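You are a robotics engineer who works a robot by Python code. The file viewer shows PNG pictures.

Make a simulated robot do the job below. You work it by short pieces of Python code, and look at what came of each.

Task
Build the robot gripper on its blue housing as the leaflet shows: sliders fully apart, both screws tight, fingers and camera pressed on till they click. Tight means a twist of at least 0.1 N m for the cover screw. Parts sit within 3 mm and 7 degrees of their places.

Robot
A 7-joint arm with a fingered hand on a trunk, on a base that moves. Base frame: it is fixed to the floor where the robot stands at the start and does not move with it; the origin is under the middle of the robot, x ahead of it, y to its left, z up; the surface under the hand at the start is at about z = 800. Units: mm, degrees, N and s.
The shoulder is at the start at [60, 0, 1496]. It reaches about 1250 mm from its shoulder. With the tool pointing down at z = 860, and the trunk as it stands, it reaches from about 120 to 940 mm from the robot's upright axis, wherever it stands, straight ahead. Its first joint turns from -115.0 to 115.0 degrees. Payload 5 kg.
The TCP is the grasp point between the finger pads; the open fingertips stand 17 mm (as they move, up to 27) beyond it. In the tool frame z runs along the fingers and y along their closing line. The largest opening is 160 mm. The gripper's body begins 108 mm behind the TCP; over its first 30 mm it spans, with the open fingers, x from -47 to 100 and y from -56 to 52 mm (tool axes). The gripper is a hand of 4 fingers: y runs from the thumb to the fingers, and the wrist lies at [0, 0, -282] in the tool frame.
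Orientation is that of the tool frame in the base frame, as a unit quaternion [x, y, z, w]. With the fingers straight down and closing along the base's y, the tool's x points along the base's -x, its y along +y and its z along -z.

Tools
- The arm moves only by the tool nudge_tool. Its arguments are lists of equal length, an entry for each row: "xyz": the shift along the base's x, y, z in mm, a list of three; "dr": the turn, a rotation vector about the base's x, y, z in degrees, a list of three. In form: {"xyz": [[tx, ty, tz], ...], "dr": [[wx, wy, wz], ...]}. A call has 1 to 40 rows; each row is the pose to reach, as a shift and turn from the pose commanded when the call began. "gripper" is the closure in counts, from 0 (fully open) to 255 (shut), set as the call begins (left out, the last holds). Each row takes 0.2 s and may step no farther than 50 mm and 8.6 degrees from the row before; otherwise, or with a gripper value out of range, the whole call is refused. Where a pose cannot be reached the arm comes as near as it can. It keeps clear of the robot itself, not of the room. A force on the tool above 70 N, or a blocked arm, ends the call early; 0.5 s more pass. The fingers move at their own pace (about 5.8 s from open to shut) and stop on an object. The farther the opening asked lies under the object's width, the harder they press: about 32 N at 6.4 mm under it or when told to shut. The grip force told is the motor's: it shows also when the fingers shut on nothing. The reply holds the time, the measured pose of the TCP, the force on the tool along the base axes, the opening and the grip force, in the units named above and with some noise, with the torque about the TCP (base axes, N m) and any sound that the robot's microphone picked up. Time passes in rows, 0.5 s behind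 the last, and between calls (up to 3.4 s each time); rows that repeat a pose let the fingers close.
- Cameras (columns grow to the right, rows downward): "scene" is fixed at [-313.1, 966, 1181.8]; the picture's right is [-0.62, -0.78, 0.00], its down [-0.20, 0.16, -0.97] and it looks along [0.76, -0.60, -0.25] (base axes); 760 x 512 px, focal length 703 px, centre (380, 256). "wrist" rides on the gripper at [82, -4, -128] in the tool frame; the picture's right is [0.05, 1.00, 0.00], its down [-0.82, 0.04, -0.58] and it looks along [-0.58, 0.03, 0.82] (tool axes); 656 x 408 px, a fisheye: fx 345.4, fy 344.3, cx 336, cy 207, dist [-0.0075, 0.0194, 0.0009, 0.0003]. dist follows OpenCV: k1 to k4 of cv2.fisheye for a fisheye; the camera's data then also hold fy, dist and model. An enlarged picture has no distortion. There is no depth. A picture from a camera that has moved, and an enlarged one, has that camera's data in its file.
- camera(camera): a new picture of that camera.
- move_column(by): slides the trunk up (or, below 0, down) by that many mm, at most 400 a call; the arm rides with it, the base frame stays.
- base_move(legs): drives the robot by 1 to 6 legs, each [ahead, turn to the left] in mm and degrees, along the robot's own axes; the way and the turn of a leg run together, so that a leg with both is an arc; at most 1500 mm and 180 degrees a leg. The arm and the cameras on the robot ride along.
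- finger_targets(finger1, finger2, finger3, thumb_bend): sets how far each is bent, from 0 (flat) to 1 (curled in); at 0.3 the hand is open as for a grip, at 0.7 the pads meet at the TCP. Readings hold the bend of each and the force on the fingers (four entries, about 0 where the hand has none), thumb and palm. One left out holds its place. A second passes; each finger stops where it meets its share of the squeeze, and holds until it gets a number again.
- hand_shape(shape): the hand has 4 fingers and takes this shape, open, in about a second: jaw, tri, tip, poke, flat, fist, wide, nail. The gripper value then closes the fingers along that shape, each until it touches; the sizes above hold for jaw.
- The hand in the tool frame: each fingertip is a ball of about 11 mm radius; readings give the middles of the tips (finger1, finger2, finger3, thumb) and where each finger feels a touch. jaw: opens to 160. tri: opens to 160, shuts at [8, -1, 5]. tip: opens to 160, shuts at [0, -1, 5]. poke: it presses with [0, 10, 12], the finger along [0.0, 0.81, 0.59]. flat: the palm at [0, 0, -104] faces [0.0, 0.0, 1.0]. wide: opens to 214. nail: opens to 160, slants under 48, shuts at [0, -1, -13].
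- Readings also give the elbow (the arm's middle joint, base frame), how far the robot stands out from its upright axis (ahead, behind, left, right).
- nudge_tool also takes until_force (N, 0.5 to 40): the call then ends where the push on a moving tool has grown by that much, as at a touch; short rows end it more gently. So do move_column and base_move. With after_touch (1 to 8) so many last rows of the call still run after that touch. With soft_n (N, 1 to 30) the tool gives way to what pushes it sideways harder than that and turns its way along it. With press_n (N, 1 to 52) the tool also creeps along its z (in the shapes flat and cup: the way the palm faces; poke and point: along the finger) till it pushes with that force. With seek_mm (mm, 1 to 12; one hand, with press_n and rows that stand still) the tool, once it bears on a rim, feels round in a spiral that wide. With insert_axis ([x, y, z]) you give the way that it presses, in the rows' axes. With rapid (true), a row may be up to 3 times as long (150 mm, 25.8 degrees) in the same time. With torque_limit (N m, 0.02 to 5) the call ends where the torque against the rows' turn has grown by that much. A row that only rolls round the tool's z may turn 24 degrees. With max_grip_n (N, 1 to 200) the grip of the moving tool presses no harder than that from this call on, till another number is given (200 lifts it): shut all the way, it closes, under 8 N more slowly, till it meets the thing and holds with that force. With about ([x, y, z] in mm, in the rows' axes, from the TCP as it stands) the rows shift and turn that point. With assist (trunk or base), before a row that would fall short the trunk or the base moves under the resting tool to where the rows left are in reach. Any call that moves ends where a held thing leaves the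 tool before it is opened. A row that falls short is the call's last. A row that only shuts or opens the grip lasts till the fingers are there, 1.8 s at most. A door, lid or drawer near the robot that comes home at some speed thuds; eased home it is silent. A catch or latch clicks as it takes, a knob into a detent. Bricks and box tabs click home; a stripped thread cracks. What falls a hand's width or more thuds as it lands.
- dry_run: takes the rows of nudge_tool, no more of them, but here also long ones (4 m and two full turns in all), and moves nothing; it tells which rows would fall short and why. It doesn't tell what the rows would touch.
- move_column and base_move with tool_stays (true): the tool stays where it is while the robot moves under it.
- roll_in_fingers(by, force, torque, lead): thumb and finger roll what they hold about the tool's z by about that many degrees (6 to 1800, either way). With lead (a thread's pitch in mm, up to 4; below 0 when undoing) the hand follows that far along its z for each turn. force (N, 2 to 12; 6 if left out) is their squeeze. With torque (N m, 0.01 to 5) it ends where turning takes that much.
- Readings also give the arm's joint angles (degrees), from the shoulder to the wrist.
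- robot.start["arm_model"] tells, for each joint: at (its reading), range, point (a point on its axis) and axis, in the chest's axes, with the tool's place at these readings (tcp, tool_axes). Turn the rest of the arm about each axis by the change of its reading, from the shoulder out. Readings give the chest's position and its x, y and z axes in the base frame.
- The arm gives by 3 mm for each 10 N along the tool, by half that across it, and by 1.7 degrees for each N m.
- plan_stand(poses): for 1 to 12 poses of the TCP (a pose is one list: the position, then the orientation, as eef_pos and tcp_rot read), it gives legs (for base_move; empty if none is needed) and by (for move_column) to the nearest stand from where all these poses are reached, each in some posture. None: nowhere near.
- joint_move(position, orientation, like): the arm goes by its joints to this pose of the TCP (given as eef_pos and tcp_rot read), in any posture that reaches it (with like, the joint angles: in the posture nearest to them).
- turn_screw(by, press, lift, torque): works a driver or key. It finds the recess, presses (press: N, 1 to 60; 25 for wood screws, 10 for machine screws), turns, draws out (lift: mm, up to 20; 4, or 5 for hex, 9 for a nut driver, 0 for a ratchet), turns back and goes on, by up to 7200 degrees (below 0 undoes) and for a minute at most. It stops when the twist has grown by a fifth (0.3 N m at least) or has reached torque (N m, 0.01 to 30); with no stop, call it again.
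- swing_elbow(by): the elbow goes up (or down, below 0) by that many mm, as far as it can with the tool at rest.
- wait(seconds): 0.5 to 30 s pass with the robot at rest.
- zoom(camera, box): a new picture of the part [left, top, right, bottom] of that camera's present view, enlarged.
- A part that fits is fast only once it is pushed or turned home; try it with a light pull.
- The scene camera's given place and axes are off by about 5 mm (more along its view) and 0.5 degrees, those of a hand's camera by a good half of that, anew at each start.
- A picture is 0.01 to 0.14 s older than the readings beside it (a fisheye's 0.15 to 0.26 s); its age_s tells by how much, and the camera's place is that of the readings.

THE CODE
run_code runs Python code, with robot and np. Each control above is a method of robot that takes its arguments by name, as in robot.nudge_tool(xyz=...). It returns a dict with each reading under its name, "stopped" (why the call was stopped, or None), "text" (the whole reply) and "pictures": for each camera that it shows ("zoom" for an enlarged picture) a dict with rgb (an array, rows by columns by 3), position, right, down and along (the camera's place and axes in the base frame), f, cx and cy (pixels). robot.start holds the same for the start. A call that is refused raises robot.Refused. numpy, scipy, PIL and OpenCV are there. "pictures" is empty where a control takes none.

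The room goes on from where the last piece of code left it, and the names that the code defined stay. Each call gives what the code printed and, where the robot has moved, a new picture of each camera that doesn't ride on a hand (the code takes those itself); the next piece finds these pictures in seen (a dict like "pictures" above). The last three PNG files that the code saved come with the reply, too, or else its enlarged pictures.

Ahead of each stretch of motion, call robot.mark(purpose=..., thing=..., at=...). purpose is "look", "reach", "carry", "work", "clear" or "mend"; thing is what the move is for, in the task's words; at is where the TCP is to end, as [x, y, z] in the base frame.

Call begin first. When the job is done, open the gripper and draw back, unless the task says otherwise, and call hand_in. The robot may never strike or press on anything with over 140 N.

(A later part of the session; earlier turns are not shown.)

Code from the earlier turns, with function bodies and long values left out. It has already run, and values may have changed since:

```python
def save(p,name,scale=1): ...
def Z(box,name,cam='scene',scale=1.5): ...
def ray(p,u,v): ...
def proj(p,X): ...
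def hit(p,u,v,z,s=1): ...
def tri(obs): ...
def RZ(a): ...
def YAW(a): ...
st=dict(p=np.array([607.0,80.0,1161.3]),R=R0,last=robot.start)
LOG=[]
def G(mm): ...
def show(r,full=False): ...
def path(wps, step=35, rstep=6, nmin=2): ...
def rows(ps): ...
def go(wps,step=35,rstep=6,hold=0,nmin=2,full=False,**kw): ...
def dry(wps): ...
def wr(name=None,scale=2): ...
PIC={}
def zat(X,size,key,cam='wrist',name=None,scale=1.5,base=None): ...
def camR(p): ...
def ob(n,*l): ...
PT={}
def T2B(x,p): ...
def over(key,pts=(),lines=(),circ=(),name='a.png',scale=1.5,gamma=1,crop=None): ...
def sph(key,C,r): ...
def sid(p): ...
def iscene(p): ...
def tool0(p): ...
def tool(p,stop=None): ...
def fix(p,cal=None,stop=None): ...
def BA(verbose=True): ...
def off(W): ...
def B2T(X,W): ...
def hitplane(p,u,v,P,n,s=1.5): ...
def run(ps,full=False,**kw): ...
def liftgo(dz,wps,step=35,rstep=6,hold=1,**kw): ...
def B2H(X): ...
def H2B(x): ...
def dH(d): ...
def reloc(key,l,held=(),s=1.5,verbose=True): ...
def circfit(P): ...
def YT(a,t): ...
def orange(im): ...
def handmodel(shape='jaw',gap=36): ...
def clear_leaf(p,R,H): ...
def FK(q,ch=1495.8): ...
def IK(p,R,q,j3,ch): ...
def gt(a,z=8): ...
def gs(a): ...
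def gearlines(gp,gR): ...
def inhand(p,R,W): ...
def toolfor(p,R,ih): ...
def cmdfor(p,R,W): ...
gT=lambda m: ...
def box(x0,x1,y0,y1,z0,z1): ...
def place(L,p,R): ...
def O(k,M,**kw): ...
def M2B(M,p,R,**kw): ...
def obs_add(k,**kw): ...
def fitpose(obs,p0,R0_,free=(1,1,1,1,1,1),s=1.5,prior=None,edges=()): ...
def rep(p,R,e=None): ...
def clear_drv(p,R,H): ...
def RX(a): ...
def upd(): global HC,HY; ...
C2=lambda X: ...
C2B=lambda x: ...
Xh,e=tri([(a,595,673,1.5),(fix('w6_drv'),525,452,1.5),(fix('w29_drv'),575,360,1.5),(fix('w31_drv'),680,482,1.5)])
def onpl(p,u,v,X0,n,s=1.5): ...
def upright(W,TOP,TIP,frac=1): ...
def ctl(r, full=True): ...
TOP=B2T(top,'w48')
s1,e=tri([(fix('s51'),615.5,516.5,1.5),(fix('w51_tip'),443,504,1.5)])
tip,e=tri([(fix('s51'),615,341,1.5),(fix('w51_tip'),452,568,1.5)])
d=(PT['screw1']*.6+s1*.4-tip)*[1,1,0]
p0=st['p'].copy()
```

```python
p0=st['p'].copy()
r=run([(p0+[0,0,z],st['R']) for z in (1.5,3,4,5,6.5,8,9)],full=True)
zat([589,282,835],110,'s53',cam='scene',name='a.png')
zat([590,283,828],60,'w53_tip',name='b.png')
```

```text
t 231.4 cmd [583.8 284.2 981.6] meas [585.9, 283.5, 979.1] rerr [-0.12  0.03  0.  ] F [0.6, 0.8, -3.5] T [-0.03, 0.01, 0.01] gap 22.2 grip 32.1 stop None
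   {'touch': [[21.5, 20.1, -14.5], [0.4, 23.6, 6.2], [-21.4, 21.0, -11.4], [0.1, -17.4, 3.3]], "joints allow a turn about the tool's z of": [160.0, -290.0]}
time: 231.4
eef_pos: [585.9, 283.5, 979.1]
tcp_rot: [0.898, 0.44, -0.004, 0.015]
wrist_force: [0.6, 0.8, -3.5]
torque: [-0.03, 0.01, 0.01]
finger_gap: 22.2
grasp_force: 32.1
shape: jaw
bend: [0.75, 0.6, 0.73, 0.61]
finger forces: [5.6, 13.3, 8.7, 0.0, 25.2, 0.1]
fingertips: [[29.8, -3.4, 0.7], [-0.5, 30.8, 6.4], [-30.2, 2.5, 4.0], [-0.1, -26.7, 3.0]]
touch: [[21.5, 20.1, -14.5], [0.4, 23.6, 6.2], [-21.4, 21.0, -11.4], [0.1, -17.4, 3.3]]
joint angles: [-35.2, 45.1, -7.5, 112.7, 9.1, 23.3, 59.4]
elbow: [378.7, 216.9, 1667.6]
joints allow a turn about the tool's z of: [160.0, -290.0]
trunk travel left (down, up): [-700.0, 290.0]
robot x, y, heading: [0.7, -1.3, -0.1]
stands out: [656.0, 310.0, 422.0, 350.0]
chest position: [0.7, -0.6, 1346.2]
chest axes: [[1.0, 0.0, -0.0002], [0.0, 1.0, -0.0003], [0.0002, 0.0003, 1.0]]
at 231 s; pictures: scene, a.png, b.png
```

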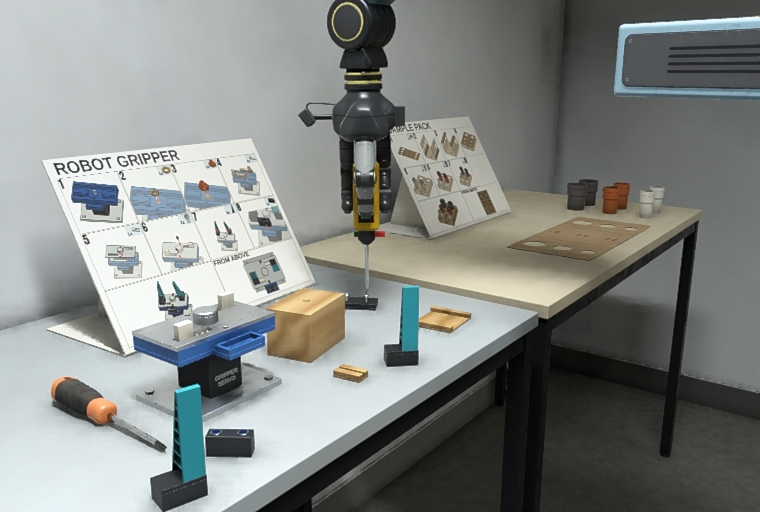

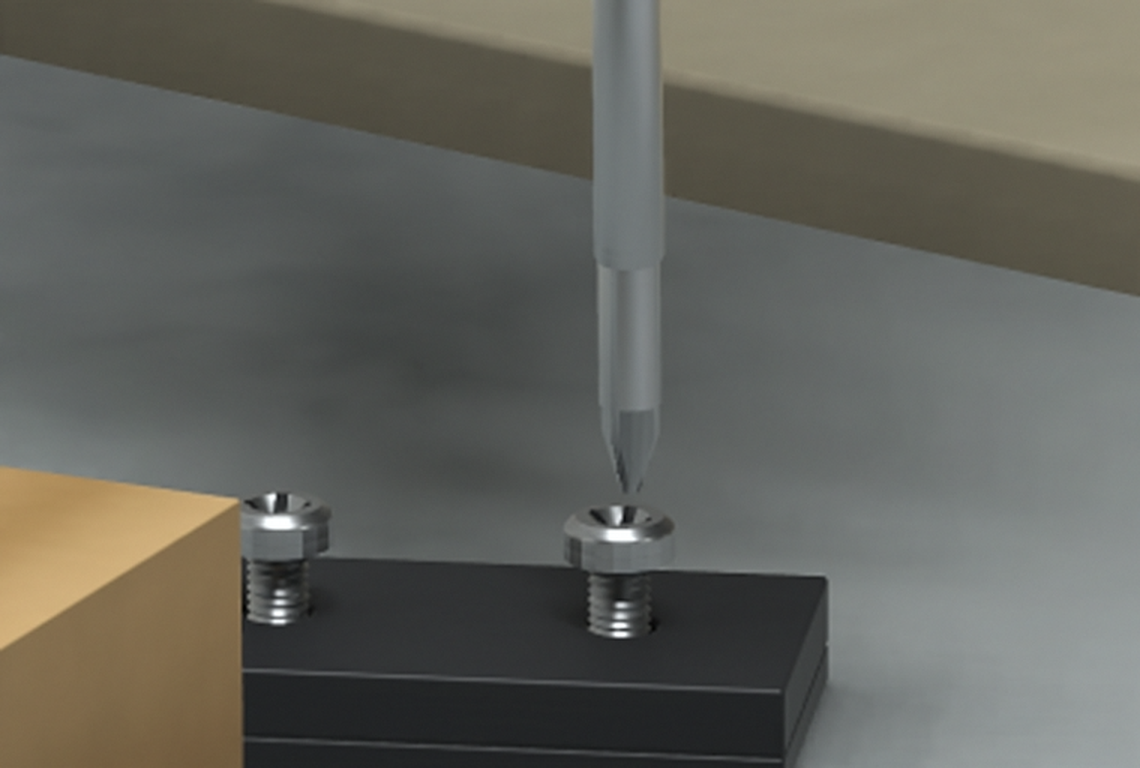

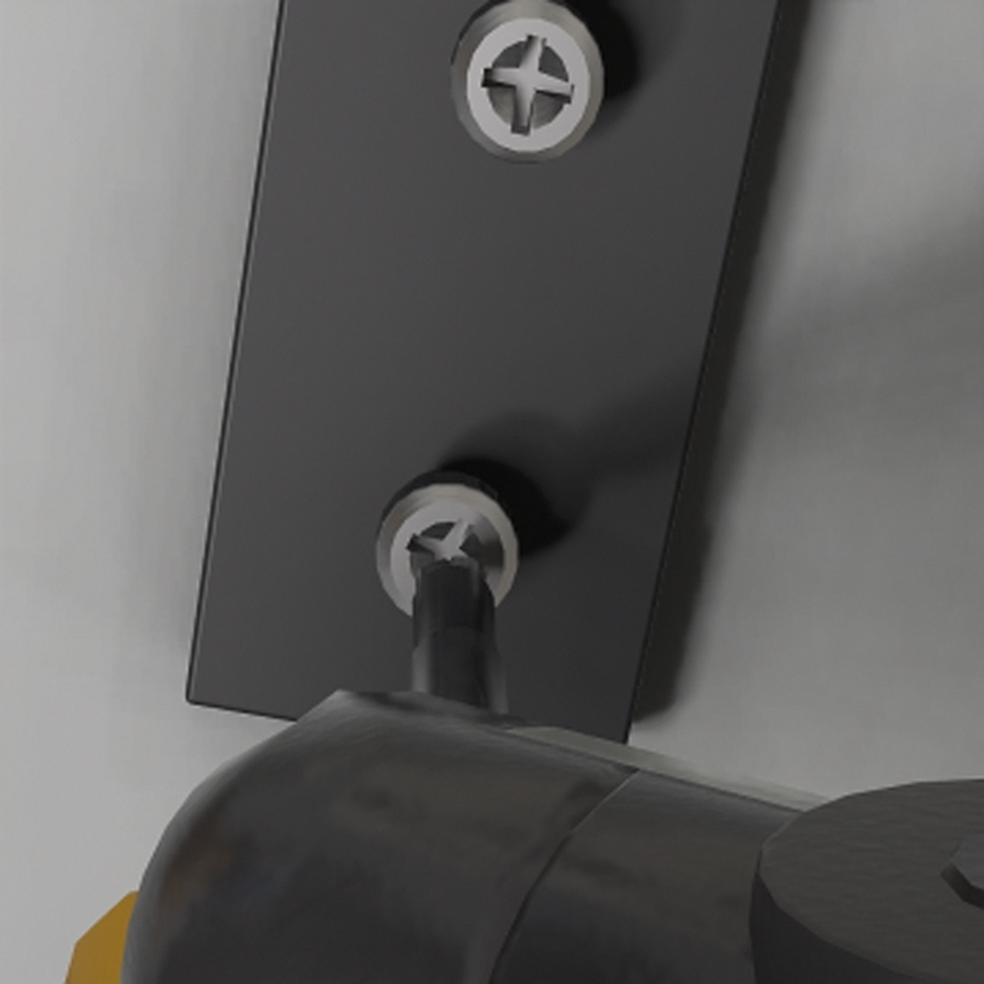

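```python
for p,R,r in LOG[:16]: print(r['time'],r['shape'],r['finger_gap'],r['grasp_force'],r['fingertips'],r.get('touch'),r['eef_pos'])
for p,R,r in LOG:
    if 100<r['time']<125: print(r['time'],r.get('mean force'),r['finger_gap'])
over('s4_washer',name='a.png'); over('s7_shaft',name='b.png'); over('w5_washer',name='c.png')
```

```text
0.9 nail 160.3 0.0 [[29.3, 121.9, -14.0], [0.1, 90.1, 6.6], [-30.6, 122.5, -13.0], [0.4, -93.4, 3.9]] None [607.4, 80.2, 1161.7]
4.5 nail 36.8 0.0 [[29.8, 125.1, -14.9], [0.0, 28.5, -12.6], [-29.8, 125.3, -14.9], [-0.9, -30.2, -14.3]] None [380.2, 455.3, 1070.8]
6.5 nail 36.8 0.0 [[29.8, 125.1, -14.9], [1.3, 29.2, -12.3], [-29.8, 125.3, -14.9], [-0.9, -30.2, -14.3]] None [376.0, 469.8, 899.4]
8.4 nail 25.3 0.1 [[29.8, 125.1, -14.9], [0.2, 22.9, -11.7], [-29.8, 125.3, -14.9], [-0.1, -25.5, -13.9]] None [374.2, 471.9, 810.6]
10.9 nail 13.3 6.0 [[29.4, 101.2, 2.1], [-0.4, 15.0, -11.5], [-30.2, 100.9, 2.1], [0.2, -21.2, -14.0]] [[29.7, 101.7, 10.9], [1.3, 9.7, -2.0], [-30.5, 100.3, 11.6], [3.5, -13.5, -2.2]] [373.3, 471.5, 811.3]
11.8 fingers 119.7 5.0 [[29.8, 109.2, -2.4], [0.0, 17.3, -11.7], [-30.1, 109.6, -3.2], [0.2, -21.2, -14.0]] [None, [1.0, 9.5, -1.8], None, [3.4, -12.9, -1.6]] [373.5, 471.2, 810.9]
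14.9 fingers 121.4 5.3 [[30.1, 111.3, -5.1], [0.4, 16.1, -11.6], [-29.6, 110.9, -5.0], [0.2, -21.2, -14.0]] [None, [1.6, 9.7, -2.2], None, [3.0, -13.0, -1.5]] [443.8, 635.9, 919.8]
16.1 fingers 121.4 4.7 [[30.1, 111.3, -5.1], [0.4, 16.1, -11.6], [-29.6, 110.9, -5.0], [0.2, -21.2, -14.0]] [None, [1.0, 9.9, -1.3], None, [3.1, -13.2, -1.7]] [445.5, 637.4, 897.2]
18.0 fingers 121.5 5.4 [[30.1, 111.3, -5.1], [0.4, 17.5, -12.3], [-29.6, 110.9, -5.0], [0.2, -21.2, -14.0]] [None, [1.2, 9.7, -1.7], None, [2.9, -13.3, -2.0]] [445.0, 635.3, 889.8]
19.5 nail 27.6 0.1 [[30.2, 124.9, -15.4], [-0.3, 24.7, -11.9], [-30.3, 123.6, -14.0], [0.0, -26.2, -14.3]] None [445.2, 635.5, 889.8]
24.9 nail 36.8 0.1 [[30.2, 124.9, -15.4], [-0.2, 29.9, -11.2], [-29.7, 124.2, -15.6], [0.4, -32.5, -13.7]] None [848.1, 248.8, 874.1]
26.4 nail 36.8 0.0 [[30.2, 124.9, -15.4], [-0.2, 29.9, -11.2], [-29.7, 124.2, -15.6], [0.4, -32.5, -13.7]] None [847.3, 254.2, 804.5]
26.9 nail 36.8 0.0 [[30.2, 124.9, -15.4], [-0.2, 29.9, -11.2], [-29.7, 124.2, -15.6], [0.4, -32.5, -13.7]] None [847.2, 254.3, 804.1]
29.6 nail 36.8 0.0 [[30.2, 124.9, -15.4], [-0.2, 29.9, -11.2], [-29.7, 124.2, -15.6], [0.4, -32.5, -13.7]] None [850.4, 239.7, 900.6]
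30.5 jaw 159.6 0.0 [[29.4, 90.9, 6.1], [0.0, 90.8, 7.2], [-29.6, 91.9, 6.2], [0.2, -89.6, 4.6]] None [850.3, 239.6, 900.5]
33.3 jaw 159.7 0.0 [[29.7, 89.6, 6.2], [0.2, 89.5, 5.9], [-29.7, 91.2, 6.0], [0.1, -91.9, 3.6]] None [850.3, 239.5, 900.8]
100.9 None 3.5
104.6 None 33.3
108.8 [0.12, -0.21, -0.15] 47.6
111.8 None 38.8
113.9 [-0.11, -0.19, 0.63] 16.2
116.0 None 12.1
121.9 [0.1, 0.02, -1.76] 8.2
123.7 [-0.25, 0.11, -1.81] 7.0
124.2 None 0.3
at 231 s; pictures: a.png, b.png, c.png
```

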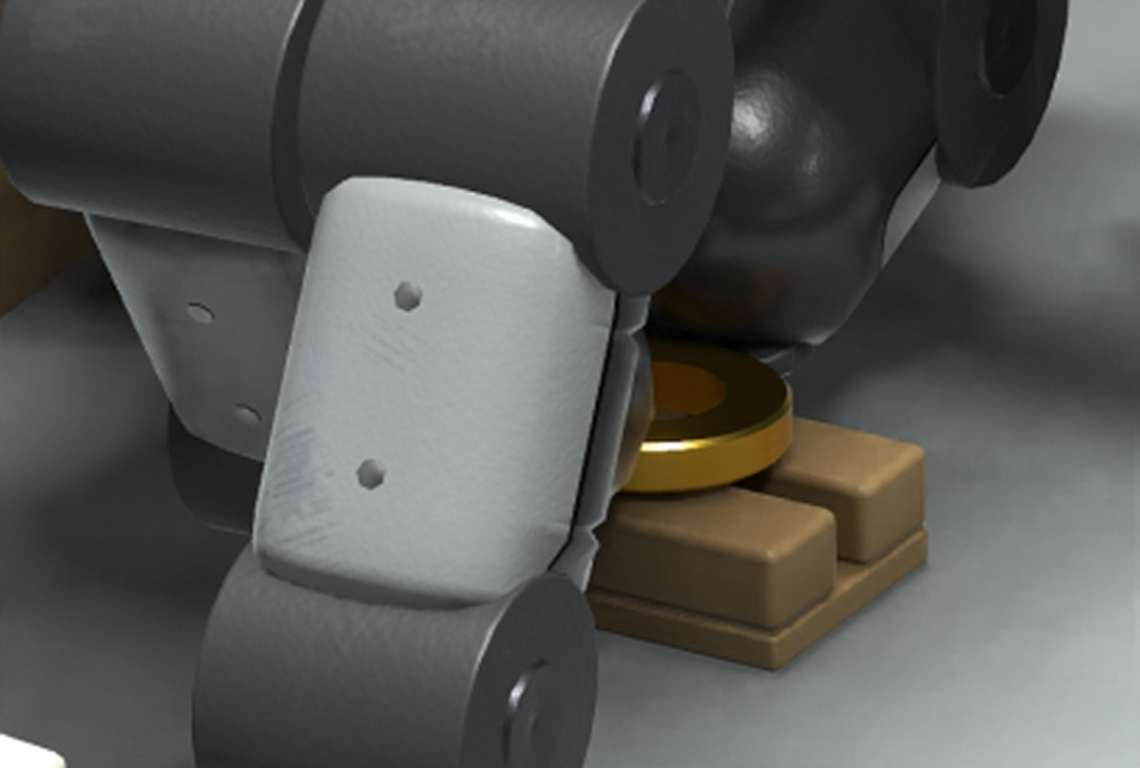

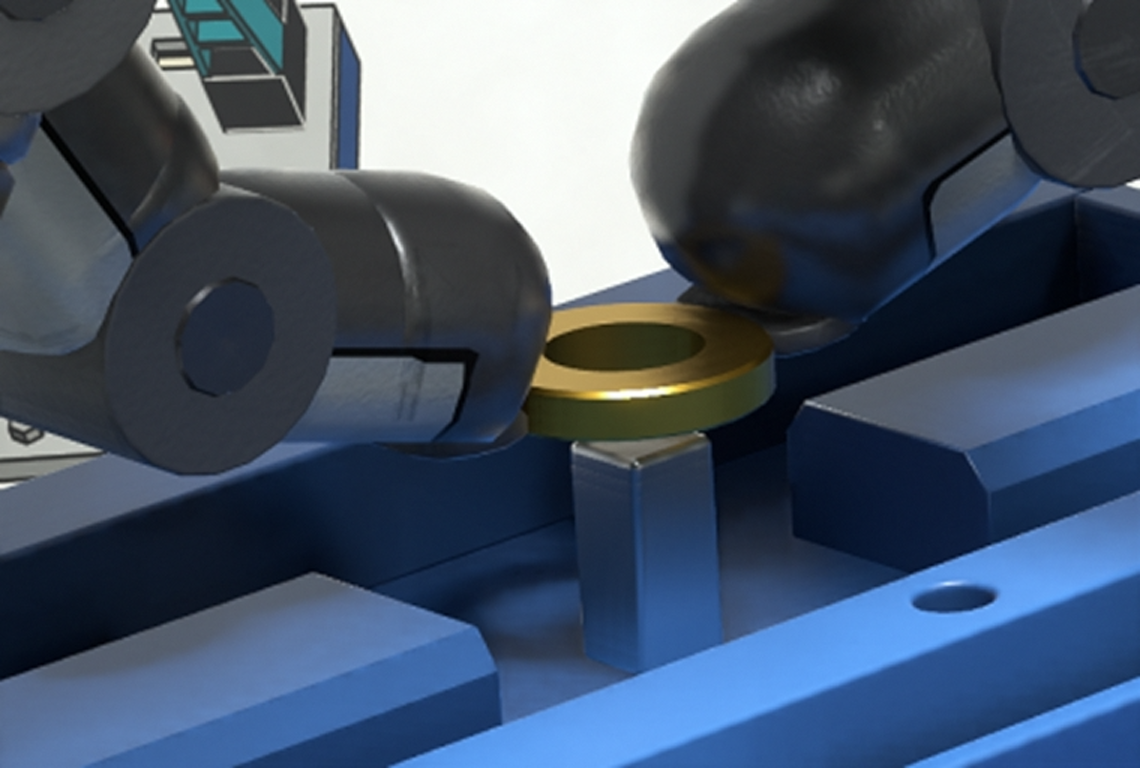

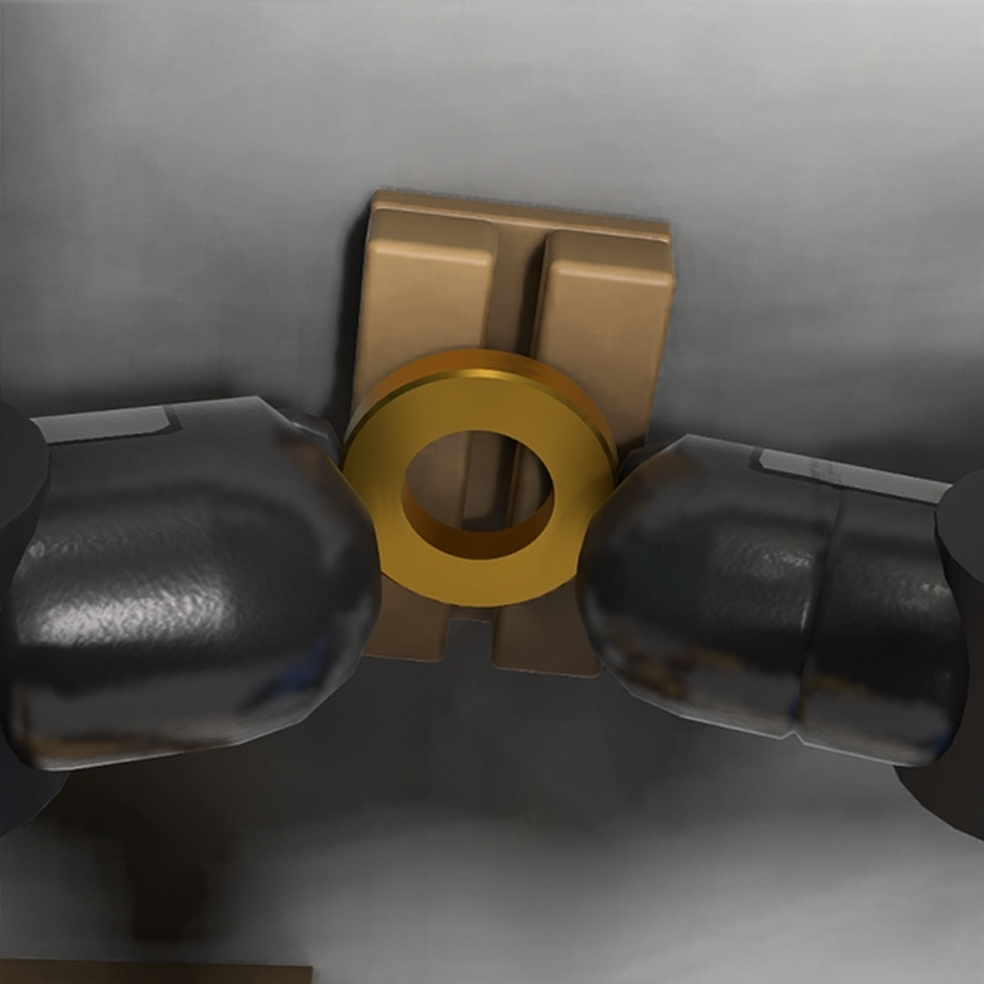

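```python
TIP=np.array([2.9,-0.6,152.6])
zat([590,283,828],60,'w53_tip')
W='w53_tip'; t,R=tool(W); print(t,T2B(TIP,W))
def yawof(R): y=R.apply([0,1,0]); return np.degrees(np.arctan2(y[1],y[0]))-90
Ru=upright(W,TOP,TIP); Rv=RZ(-151.5-yawof(Ru))*Ru; print(yawof(Ru),yawof(Rv))
def tipcmd(X,R,W): return cmdfor(np.array(X)-R.apply(TIP),R,W)
A=H2B([-18,84.5,-12])
wps=[tipcmd([588,283,850],Ru,W),tipcmd([555,360,925],RZ(-8)*Ru,W),tipcmd([430,655,940],Rv,W),tipcmd(A+[-3,8,55],Rv,W),tipcmd(A,Rv,W)]
dry(wps)
robot.mark(purpose='mend',thing='cover: push it flush with the housing',at=[float(x) for x in np.round(wps[-1][0])])
r=go(wps,32,6,hold=3)
zat(H2B([-10,76,0]),105,'s54',cam='scene',name='a.png')
zat(H2B([-10,76,0]),110,'w54',name='b.png')
```

```text
[584.67 283.09 977.21] [586.95 280.65 824.62]
-127.74680496448912 -151.5
every row is in reach
fingertips at the last pose, as now bent (base frame): [[430.0, 732.0, 1029.0], [420.0, 687.0, 1027.0], [380.0, 698.0, 1029.0], [392.0, 738.0, 1028.0]]
t 236.1 cmd [ 404.6   715.6  1034.89] meas [405.6, 714.9, 1031.4] rerr [ 0.3  -0.06  0.26] F [-0.6, 0.4, -2.9] T [0.02, -0.01, 0.0] gap 22.2 grip 32.0 stop None
   {'mean force': [0.08, 0.02, -3.4], 'touch': [[21.5, 20.3, -13.4], [0.7, 24.0, 5.6], [-21.5, 20.9, -11.4], [-0.4, -17.9, 3.4]], "joints allow a turn about the tool's z of": [80.0, -330.0]}
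at 236 s; pictures: scene, a.png, b.png
```

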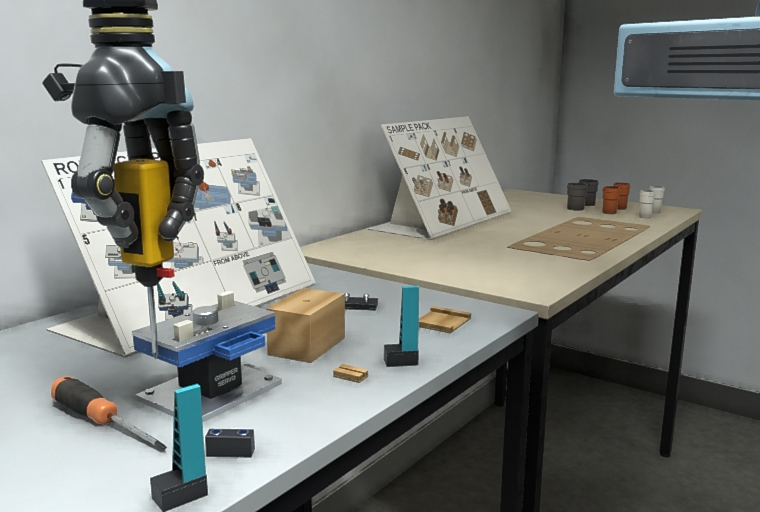

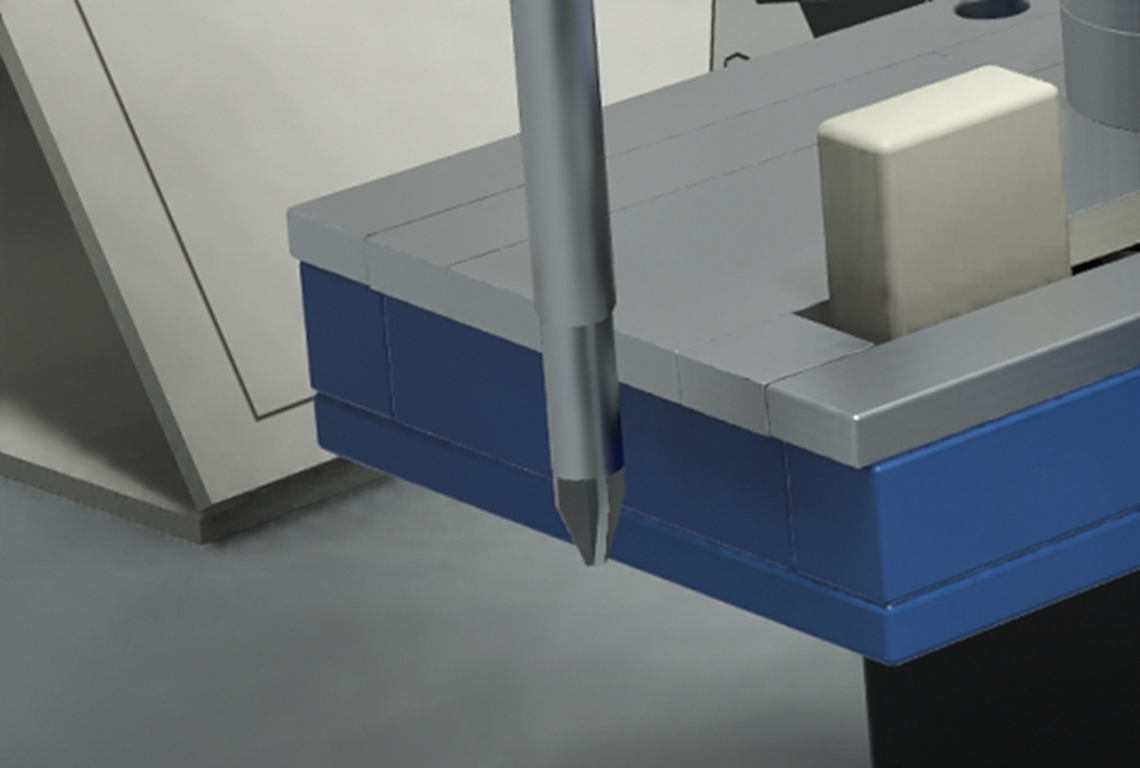

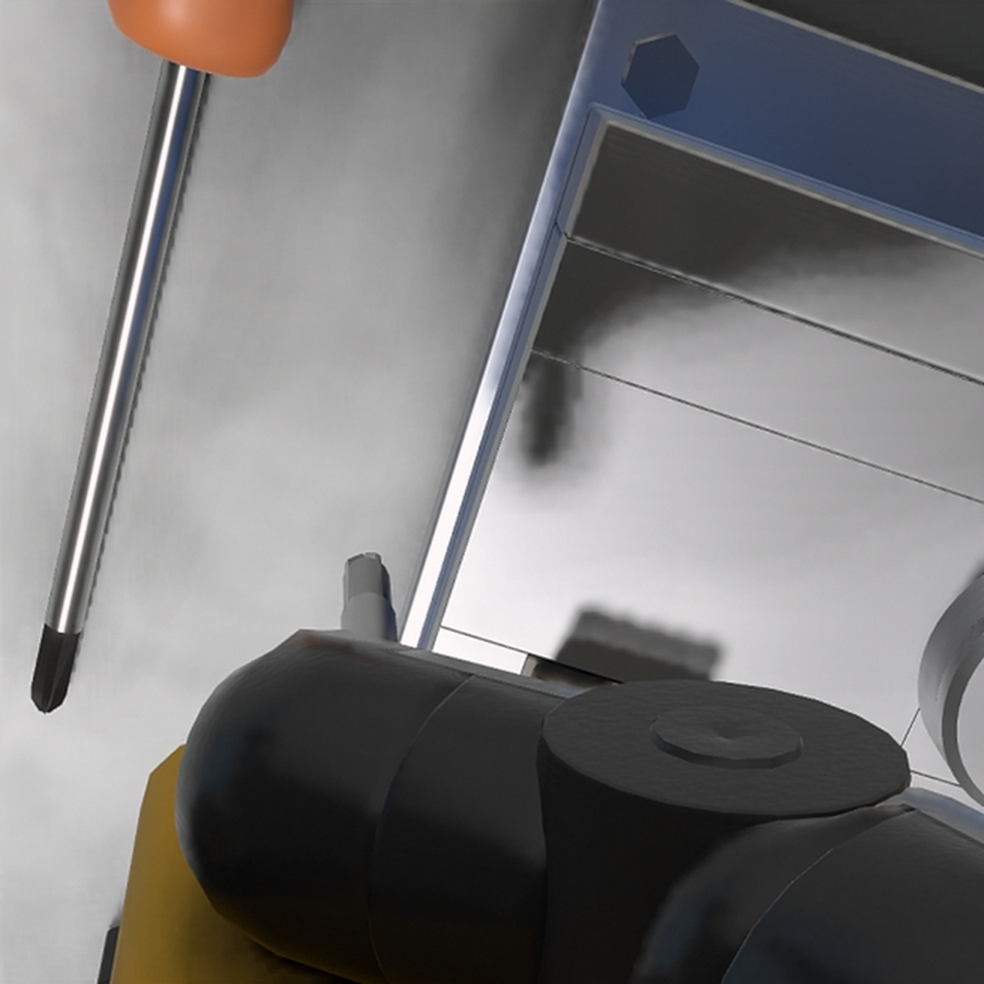

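```python
tip,e=tri([(fix('s54'),598,564,1.5),(fix('w54'),366,558,1.5)]); h=B2H(tip); print('tip',tip,e,h,B2T(tip,'w54'))
need=h[1]-(74.7+3.1); print(need)
p0=st['p'].copy(); dv=H2B([-0.35,-1,0])-H2B([0,0,0])
ss=list(np.linspace(0,need-1.5,4)[1:])+[need-0.6,need+0.3,need+1.2,need+2.0,need+2.0,need+2.0]
r=run([(p0+dv*s,st['R']) for s in ss],until_force=4)
zat(H2B([-10,76,0]),105,'s55',cam='scene',name='a.png')
zat(H2B([-10,76,0]),110,'w55',name='b.png')
zat(H2B([20,0,0]),110,'w55_h',name='c.png')
```

```text
tip [406.66 713.95 878.62] [0.04, 0.04] [-17.55  86.76 -11.29] [  2.96  -0.61 153.15]
8.962032287545398
t 238.1 cmd [ 403.75  704.02 1034.89] meas [405.8, 703.1, 1031.3] rerr [0.25 0.17 0.26] F [-0.6, 1.6, -2.6] T [0.27, 0.07, 0.02] gap 22.2 grip 32.0 stop None
   {'mean force': [-0.3, 1.71, -2.93], 'touch': [[21.1, 21.0, -13.5], [0.8, 23.8, 5.8], [-20.1, 22.3, -11.8], [0.0, -18.3, 3.2]], "joints allow a turn about the tool's z of": [80.0, -330.0]}
at 238 s; pictures: scene, a.png, b.png, c.png
```

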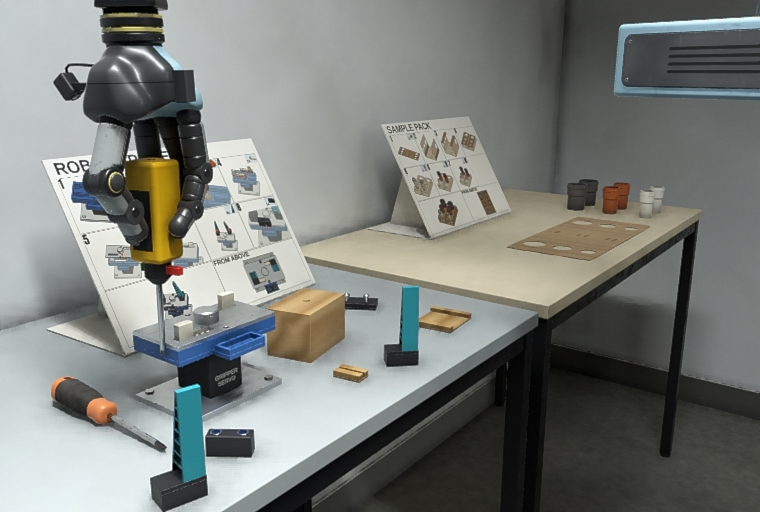

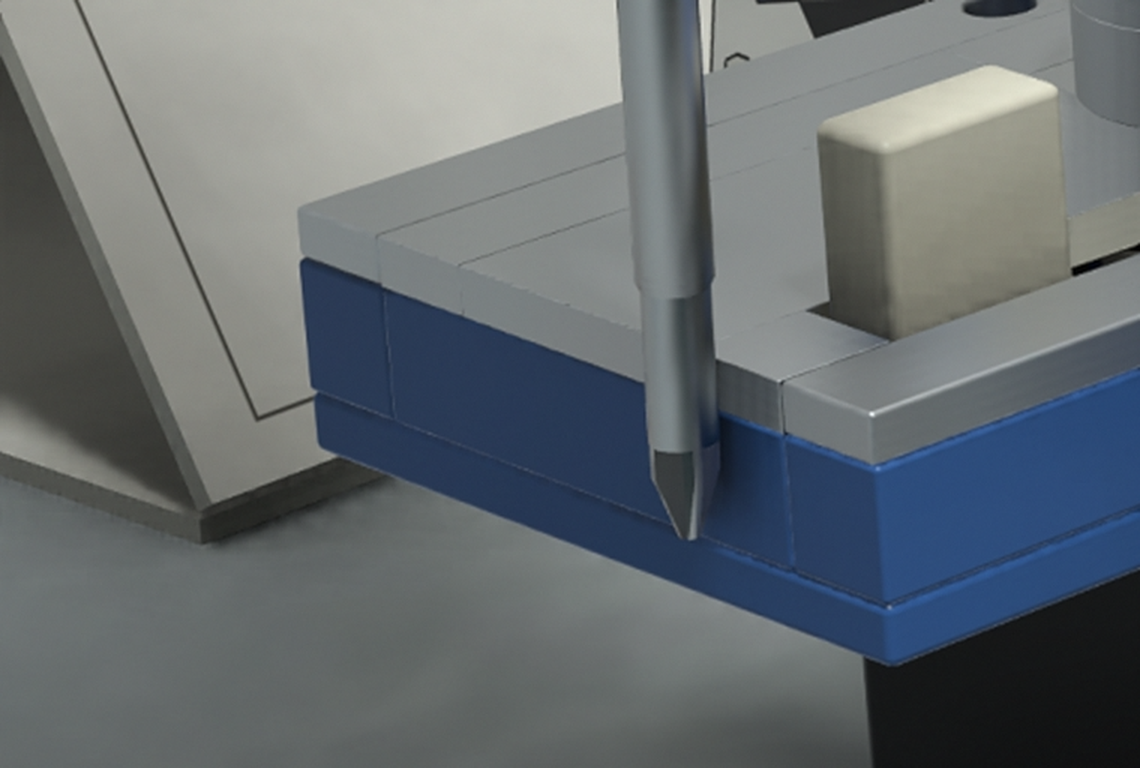

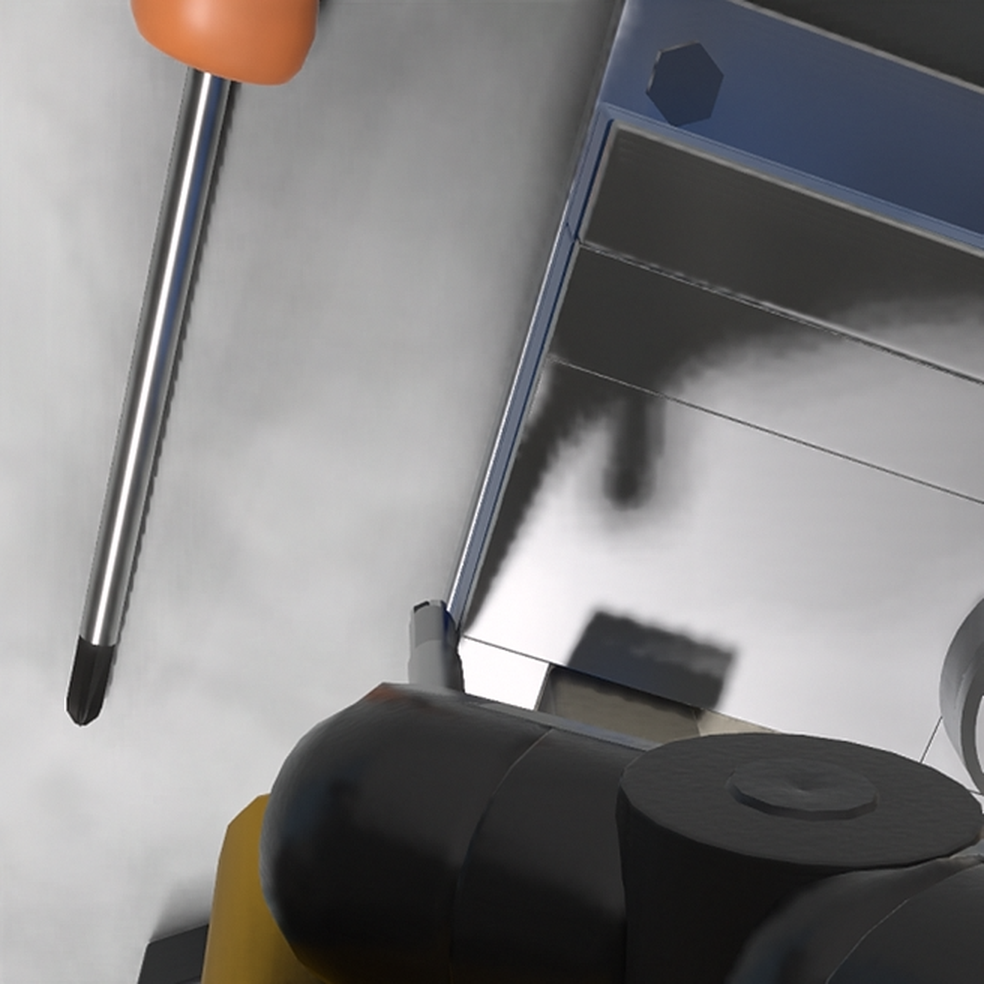

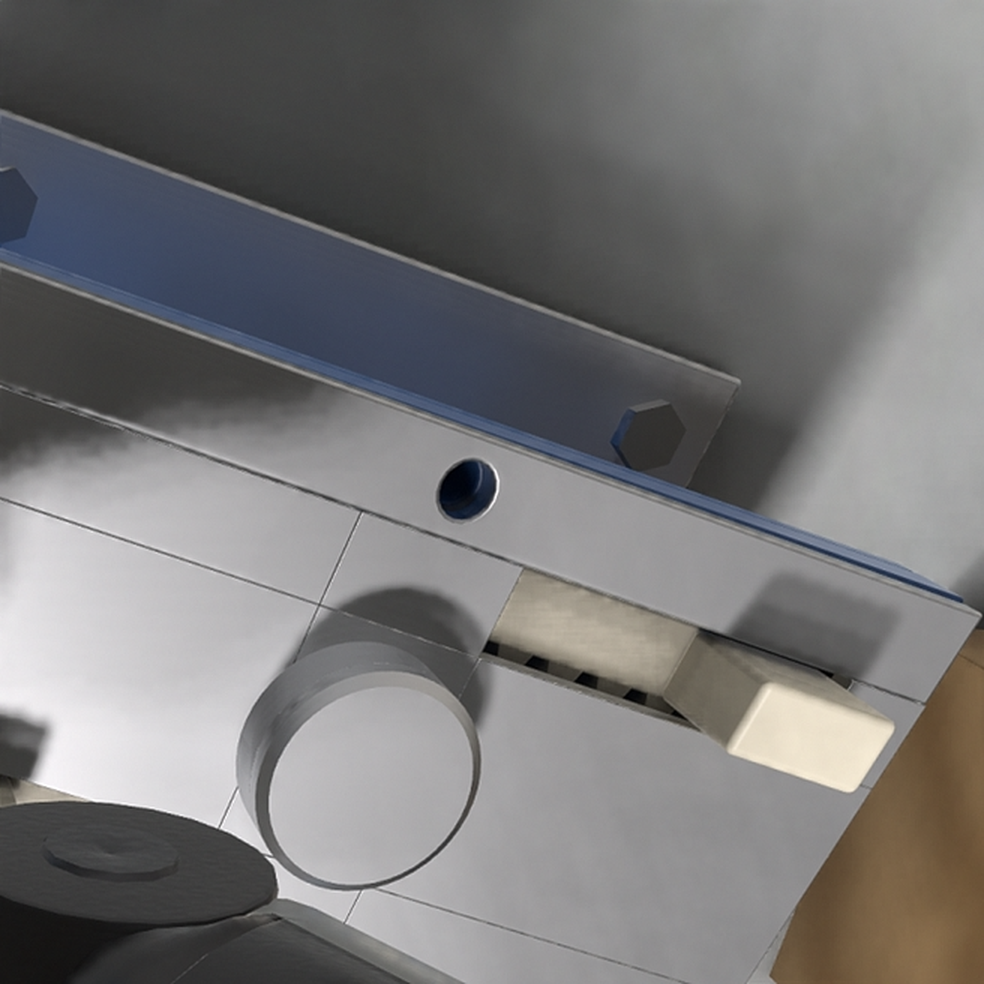

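```python
TIP=np.array([2.96,-0.6,153.1]); W='w55'
p0=st['p'].copy(); vv=H2B([0,1,0])-H2B([0,0,0])
pe,Re=tipcmd(Xh+[0,0,7],Rv,W); Re=st['R']
robot.mark(purpose='carry',thing='electric screwdriver back into its block',at=[497,457,962])
wps=[(p0+vv*6+[0,0,8],Re),(p0+vv*5+[0,0,55],Re),(p0*.75+pe*.25+[0,0,62],Re),(p0*.3+pe*.7+[0,0,58],Re),(pe+[0,0,20],Re),(pe,Re)]
st['p']=p0+vv*4; ps=[(p0+vv*4,Re)]+path(wps,32,6); st['p']=p0
r=run(ps+[ps[-1]]*3)
zat(Xh+[0,0,10],105,'s56',cam='scene',name='a.png')
zat(Xh,110,'w56',name='b.png')
zat([446,635,894],150,'s56_cover',cam='scene',name='c.png')
```

```text
t 241.6 cmd [ 497.41  460.08 1034.07] meas [499.0, 458.2, 1031.3] rerr [-0.    0.22  0.26] F [-0.9, 0.2, -3.2] T [0.01, -0.01, -0.02] gap 22.2 grip 31.9 stop None
   {'mean force': [0.48, -0.03, -3.43], 'touch': [[21.0, 19.3, -14.5], [0.7, 24.1, 5.9], [-21.3, 21.0, -11.2], [0.1, -18.2, 2.7]], "joints allow a turn about the tool's z of": [110.0, -330.0]}
at 242 s; pictures: scene, a.png, b.png, c.png
```

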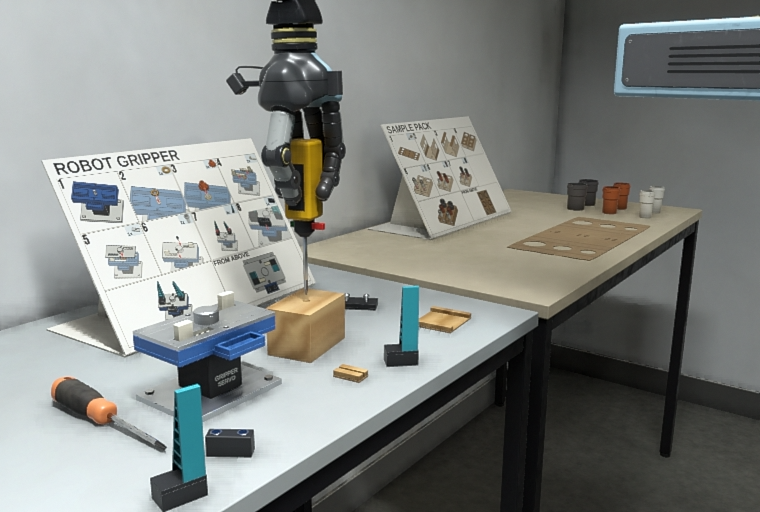

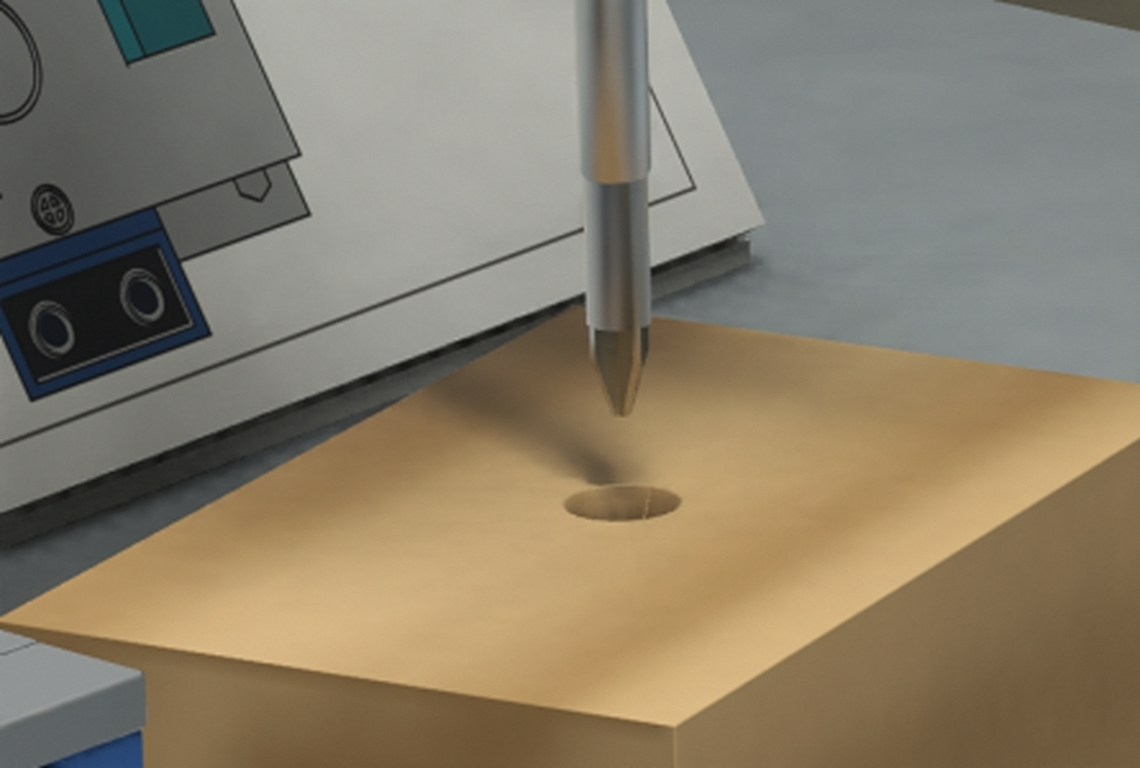

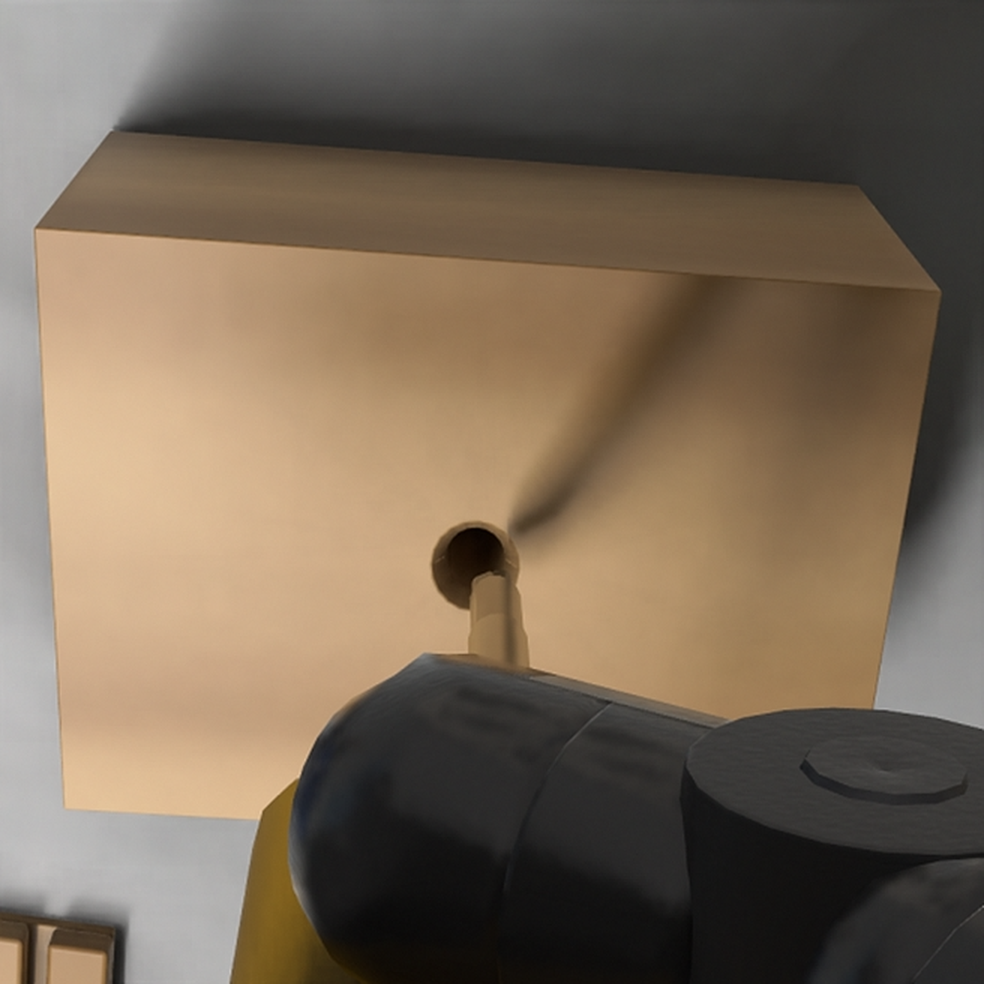

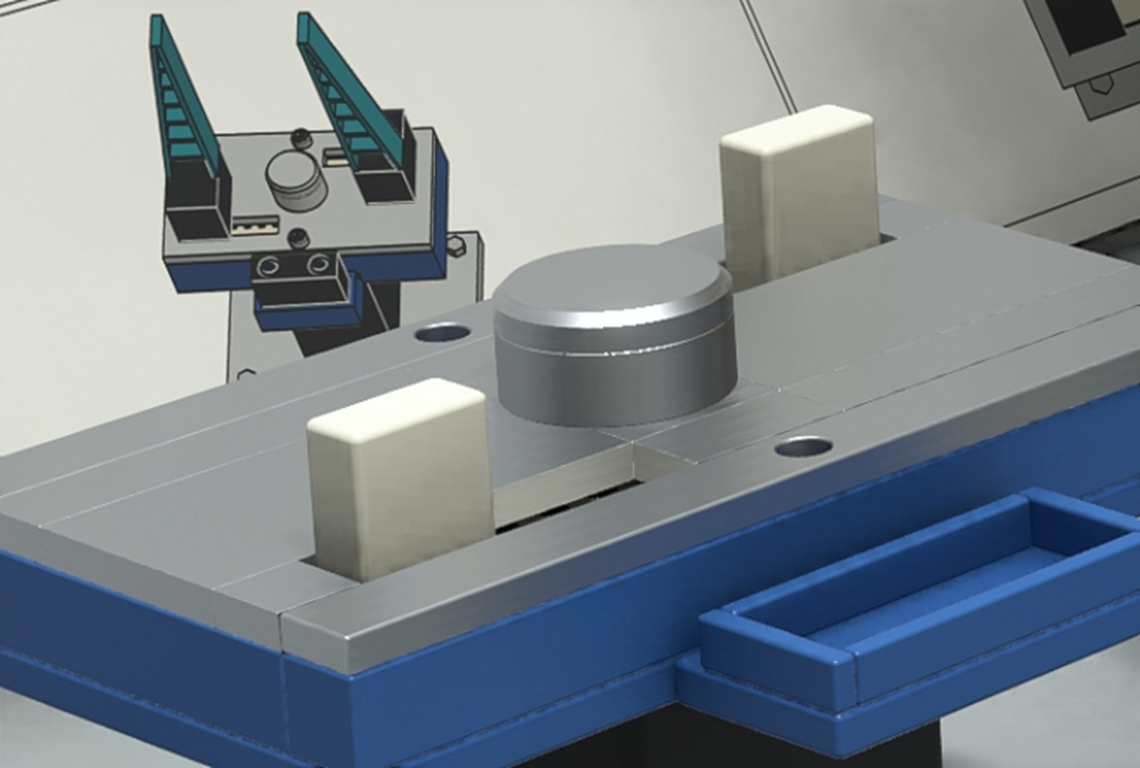

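```python
reloc('w56',[('bl_tfl',35,228),('bl_tl',64,808),(Xh,475.5,565),('bl_tfr',941,292)][:3])
tip,e=tri([(fix('s56'),622,415,1.5),(fix('w56'),494,578,1.5)]); print('tip',tip,e,Xh-tip,B2T(tip,'w56'))
zat(st['p']+[0,0,10],120,'w56_top'); t,R=tool('w56'); print('axis',R.apply(B2T(tip,'w56')-TOP))
d=(Xh-tip)*[1,1,0]; p0=st['p'].copy()
ps=[(p0+d*.7-[0,0,2],st['R']),(p0+d-[0,0,6],st['R'])]+[(p0+d-[0,0,z],st['R']) for z in list(np.arange(11,67,5))+[68,69.5,71,72]]
r=run(ps,until_force=3.5)
zat([499,457,945],290,'s57',cam='scene',name='a.png')
```

```text
reloc [ 2.14  0.78 -0.29  0.   -0.07 -0.11] res [0.12 0.12 0.14] tool [ 500.83  458.6  1031.8 ] cmd-tool [-3.42  1.48  2.27]
tip [501.69 456.32 878.72] [0.07, 0.07] [-2.02  1.28 -7.99] [  2.75  -0.99 153.07]
axis [  -0.57    0.68 -220.03]
t 245.9 cmd [496.7 461.2 959.9] meas [496.7, 461.2, 959.9] rerr [-0.23  0.16  0.26] F [-1.1, -1.3, -2.0] T [-0.08, 0.01, 0.03] gap 22.2 grip 31.6 stop stopped in row 18: the force on the tool changed by as much as was asked; the commanded pose now lies on the row's line, as far along as the tool got
   {'touch': [[21.2, 18.8, -14.4], [0.1, 24.1, 6.2], [-20.7, 21.3, -11.0], [-0.1, -18.0, 3.0]], "joints allow a turn about the tool's z of": [110.0, -330.0], 'stopped in row 18': "the force on the tool changed by as much as was asked; the commanded pose now lies on the row's line, as far along as the tool got"}
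at 246 s; pictures: scene, a.png
```

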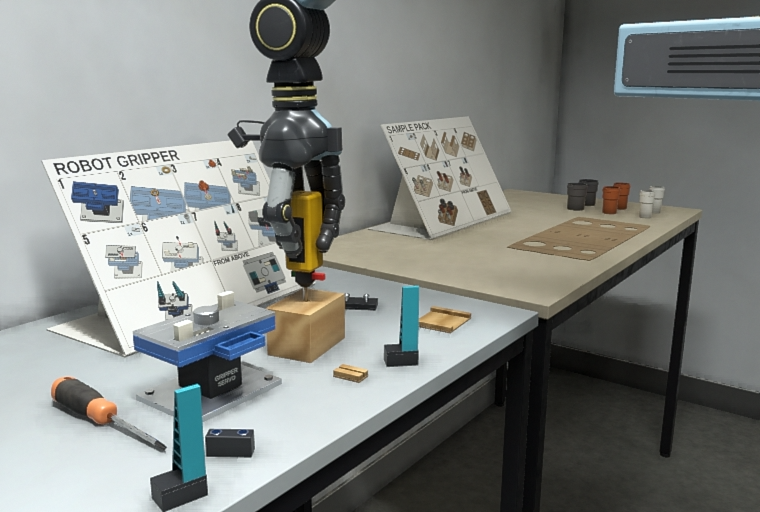

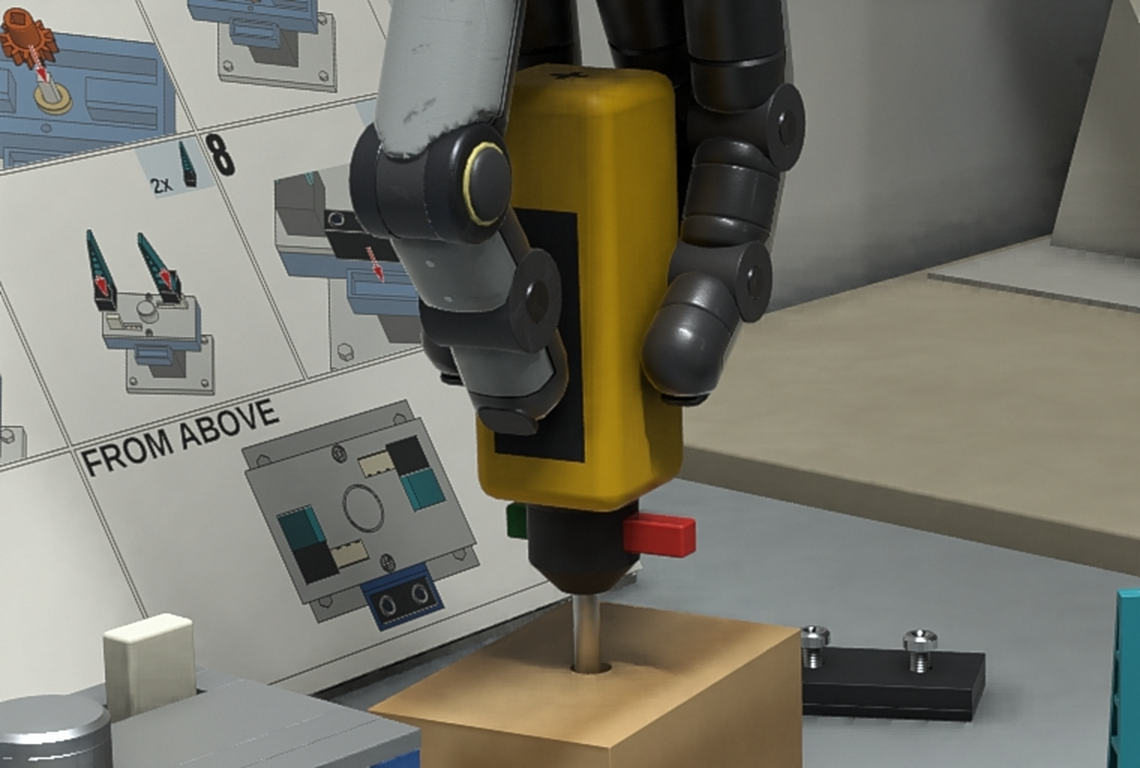

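```python
p=wr('b.png'); p['cam']='wrist'; PIC['W57']=p
Sx=fix('S')
for z in (800,810,820):
    print(z,'scene edge',[np.round(hit(Sx,u,v,z,2)[:2]) for u,v in [(1090,613),(650,523),(1075,623),(690,557)]])
for z in (800,810,820):
    print(z,'wrist edge',[np.round(hit(fix('W57'),u,v,z,2)[:2]) for u,v in [(1300,235),(1140,495)]])
```

```text
800 scene edge [array([405.,  38.]), array([885., 168.]), array([396.,  68.]), array([754., 209.])]
810 scene edge [array([386.,  62.]), array([853., 188.]), array([377.,  92.]), array([727., 228.])]
820 scene edge [array([367.,  86.]), array([822., 209.]), array([359., 115.]), array([699., 248.])]
800 wrist edge [array([701., 140.]), array([503.,  71.])]
810 wrist edge [array([696., 153.]), array([505.,  87.])]
820 wrist edge [array([692., 165.]), array([508., 102.])]
at 246 s; pictures: b.png
```

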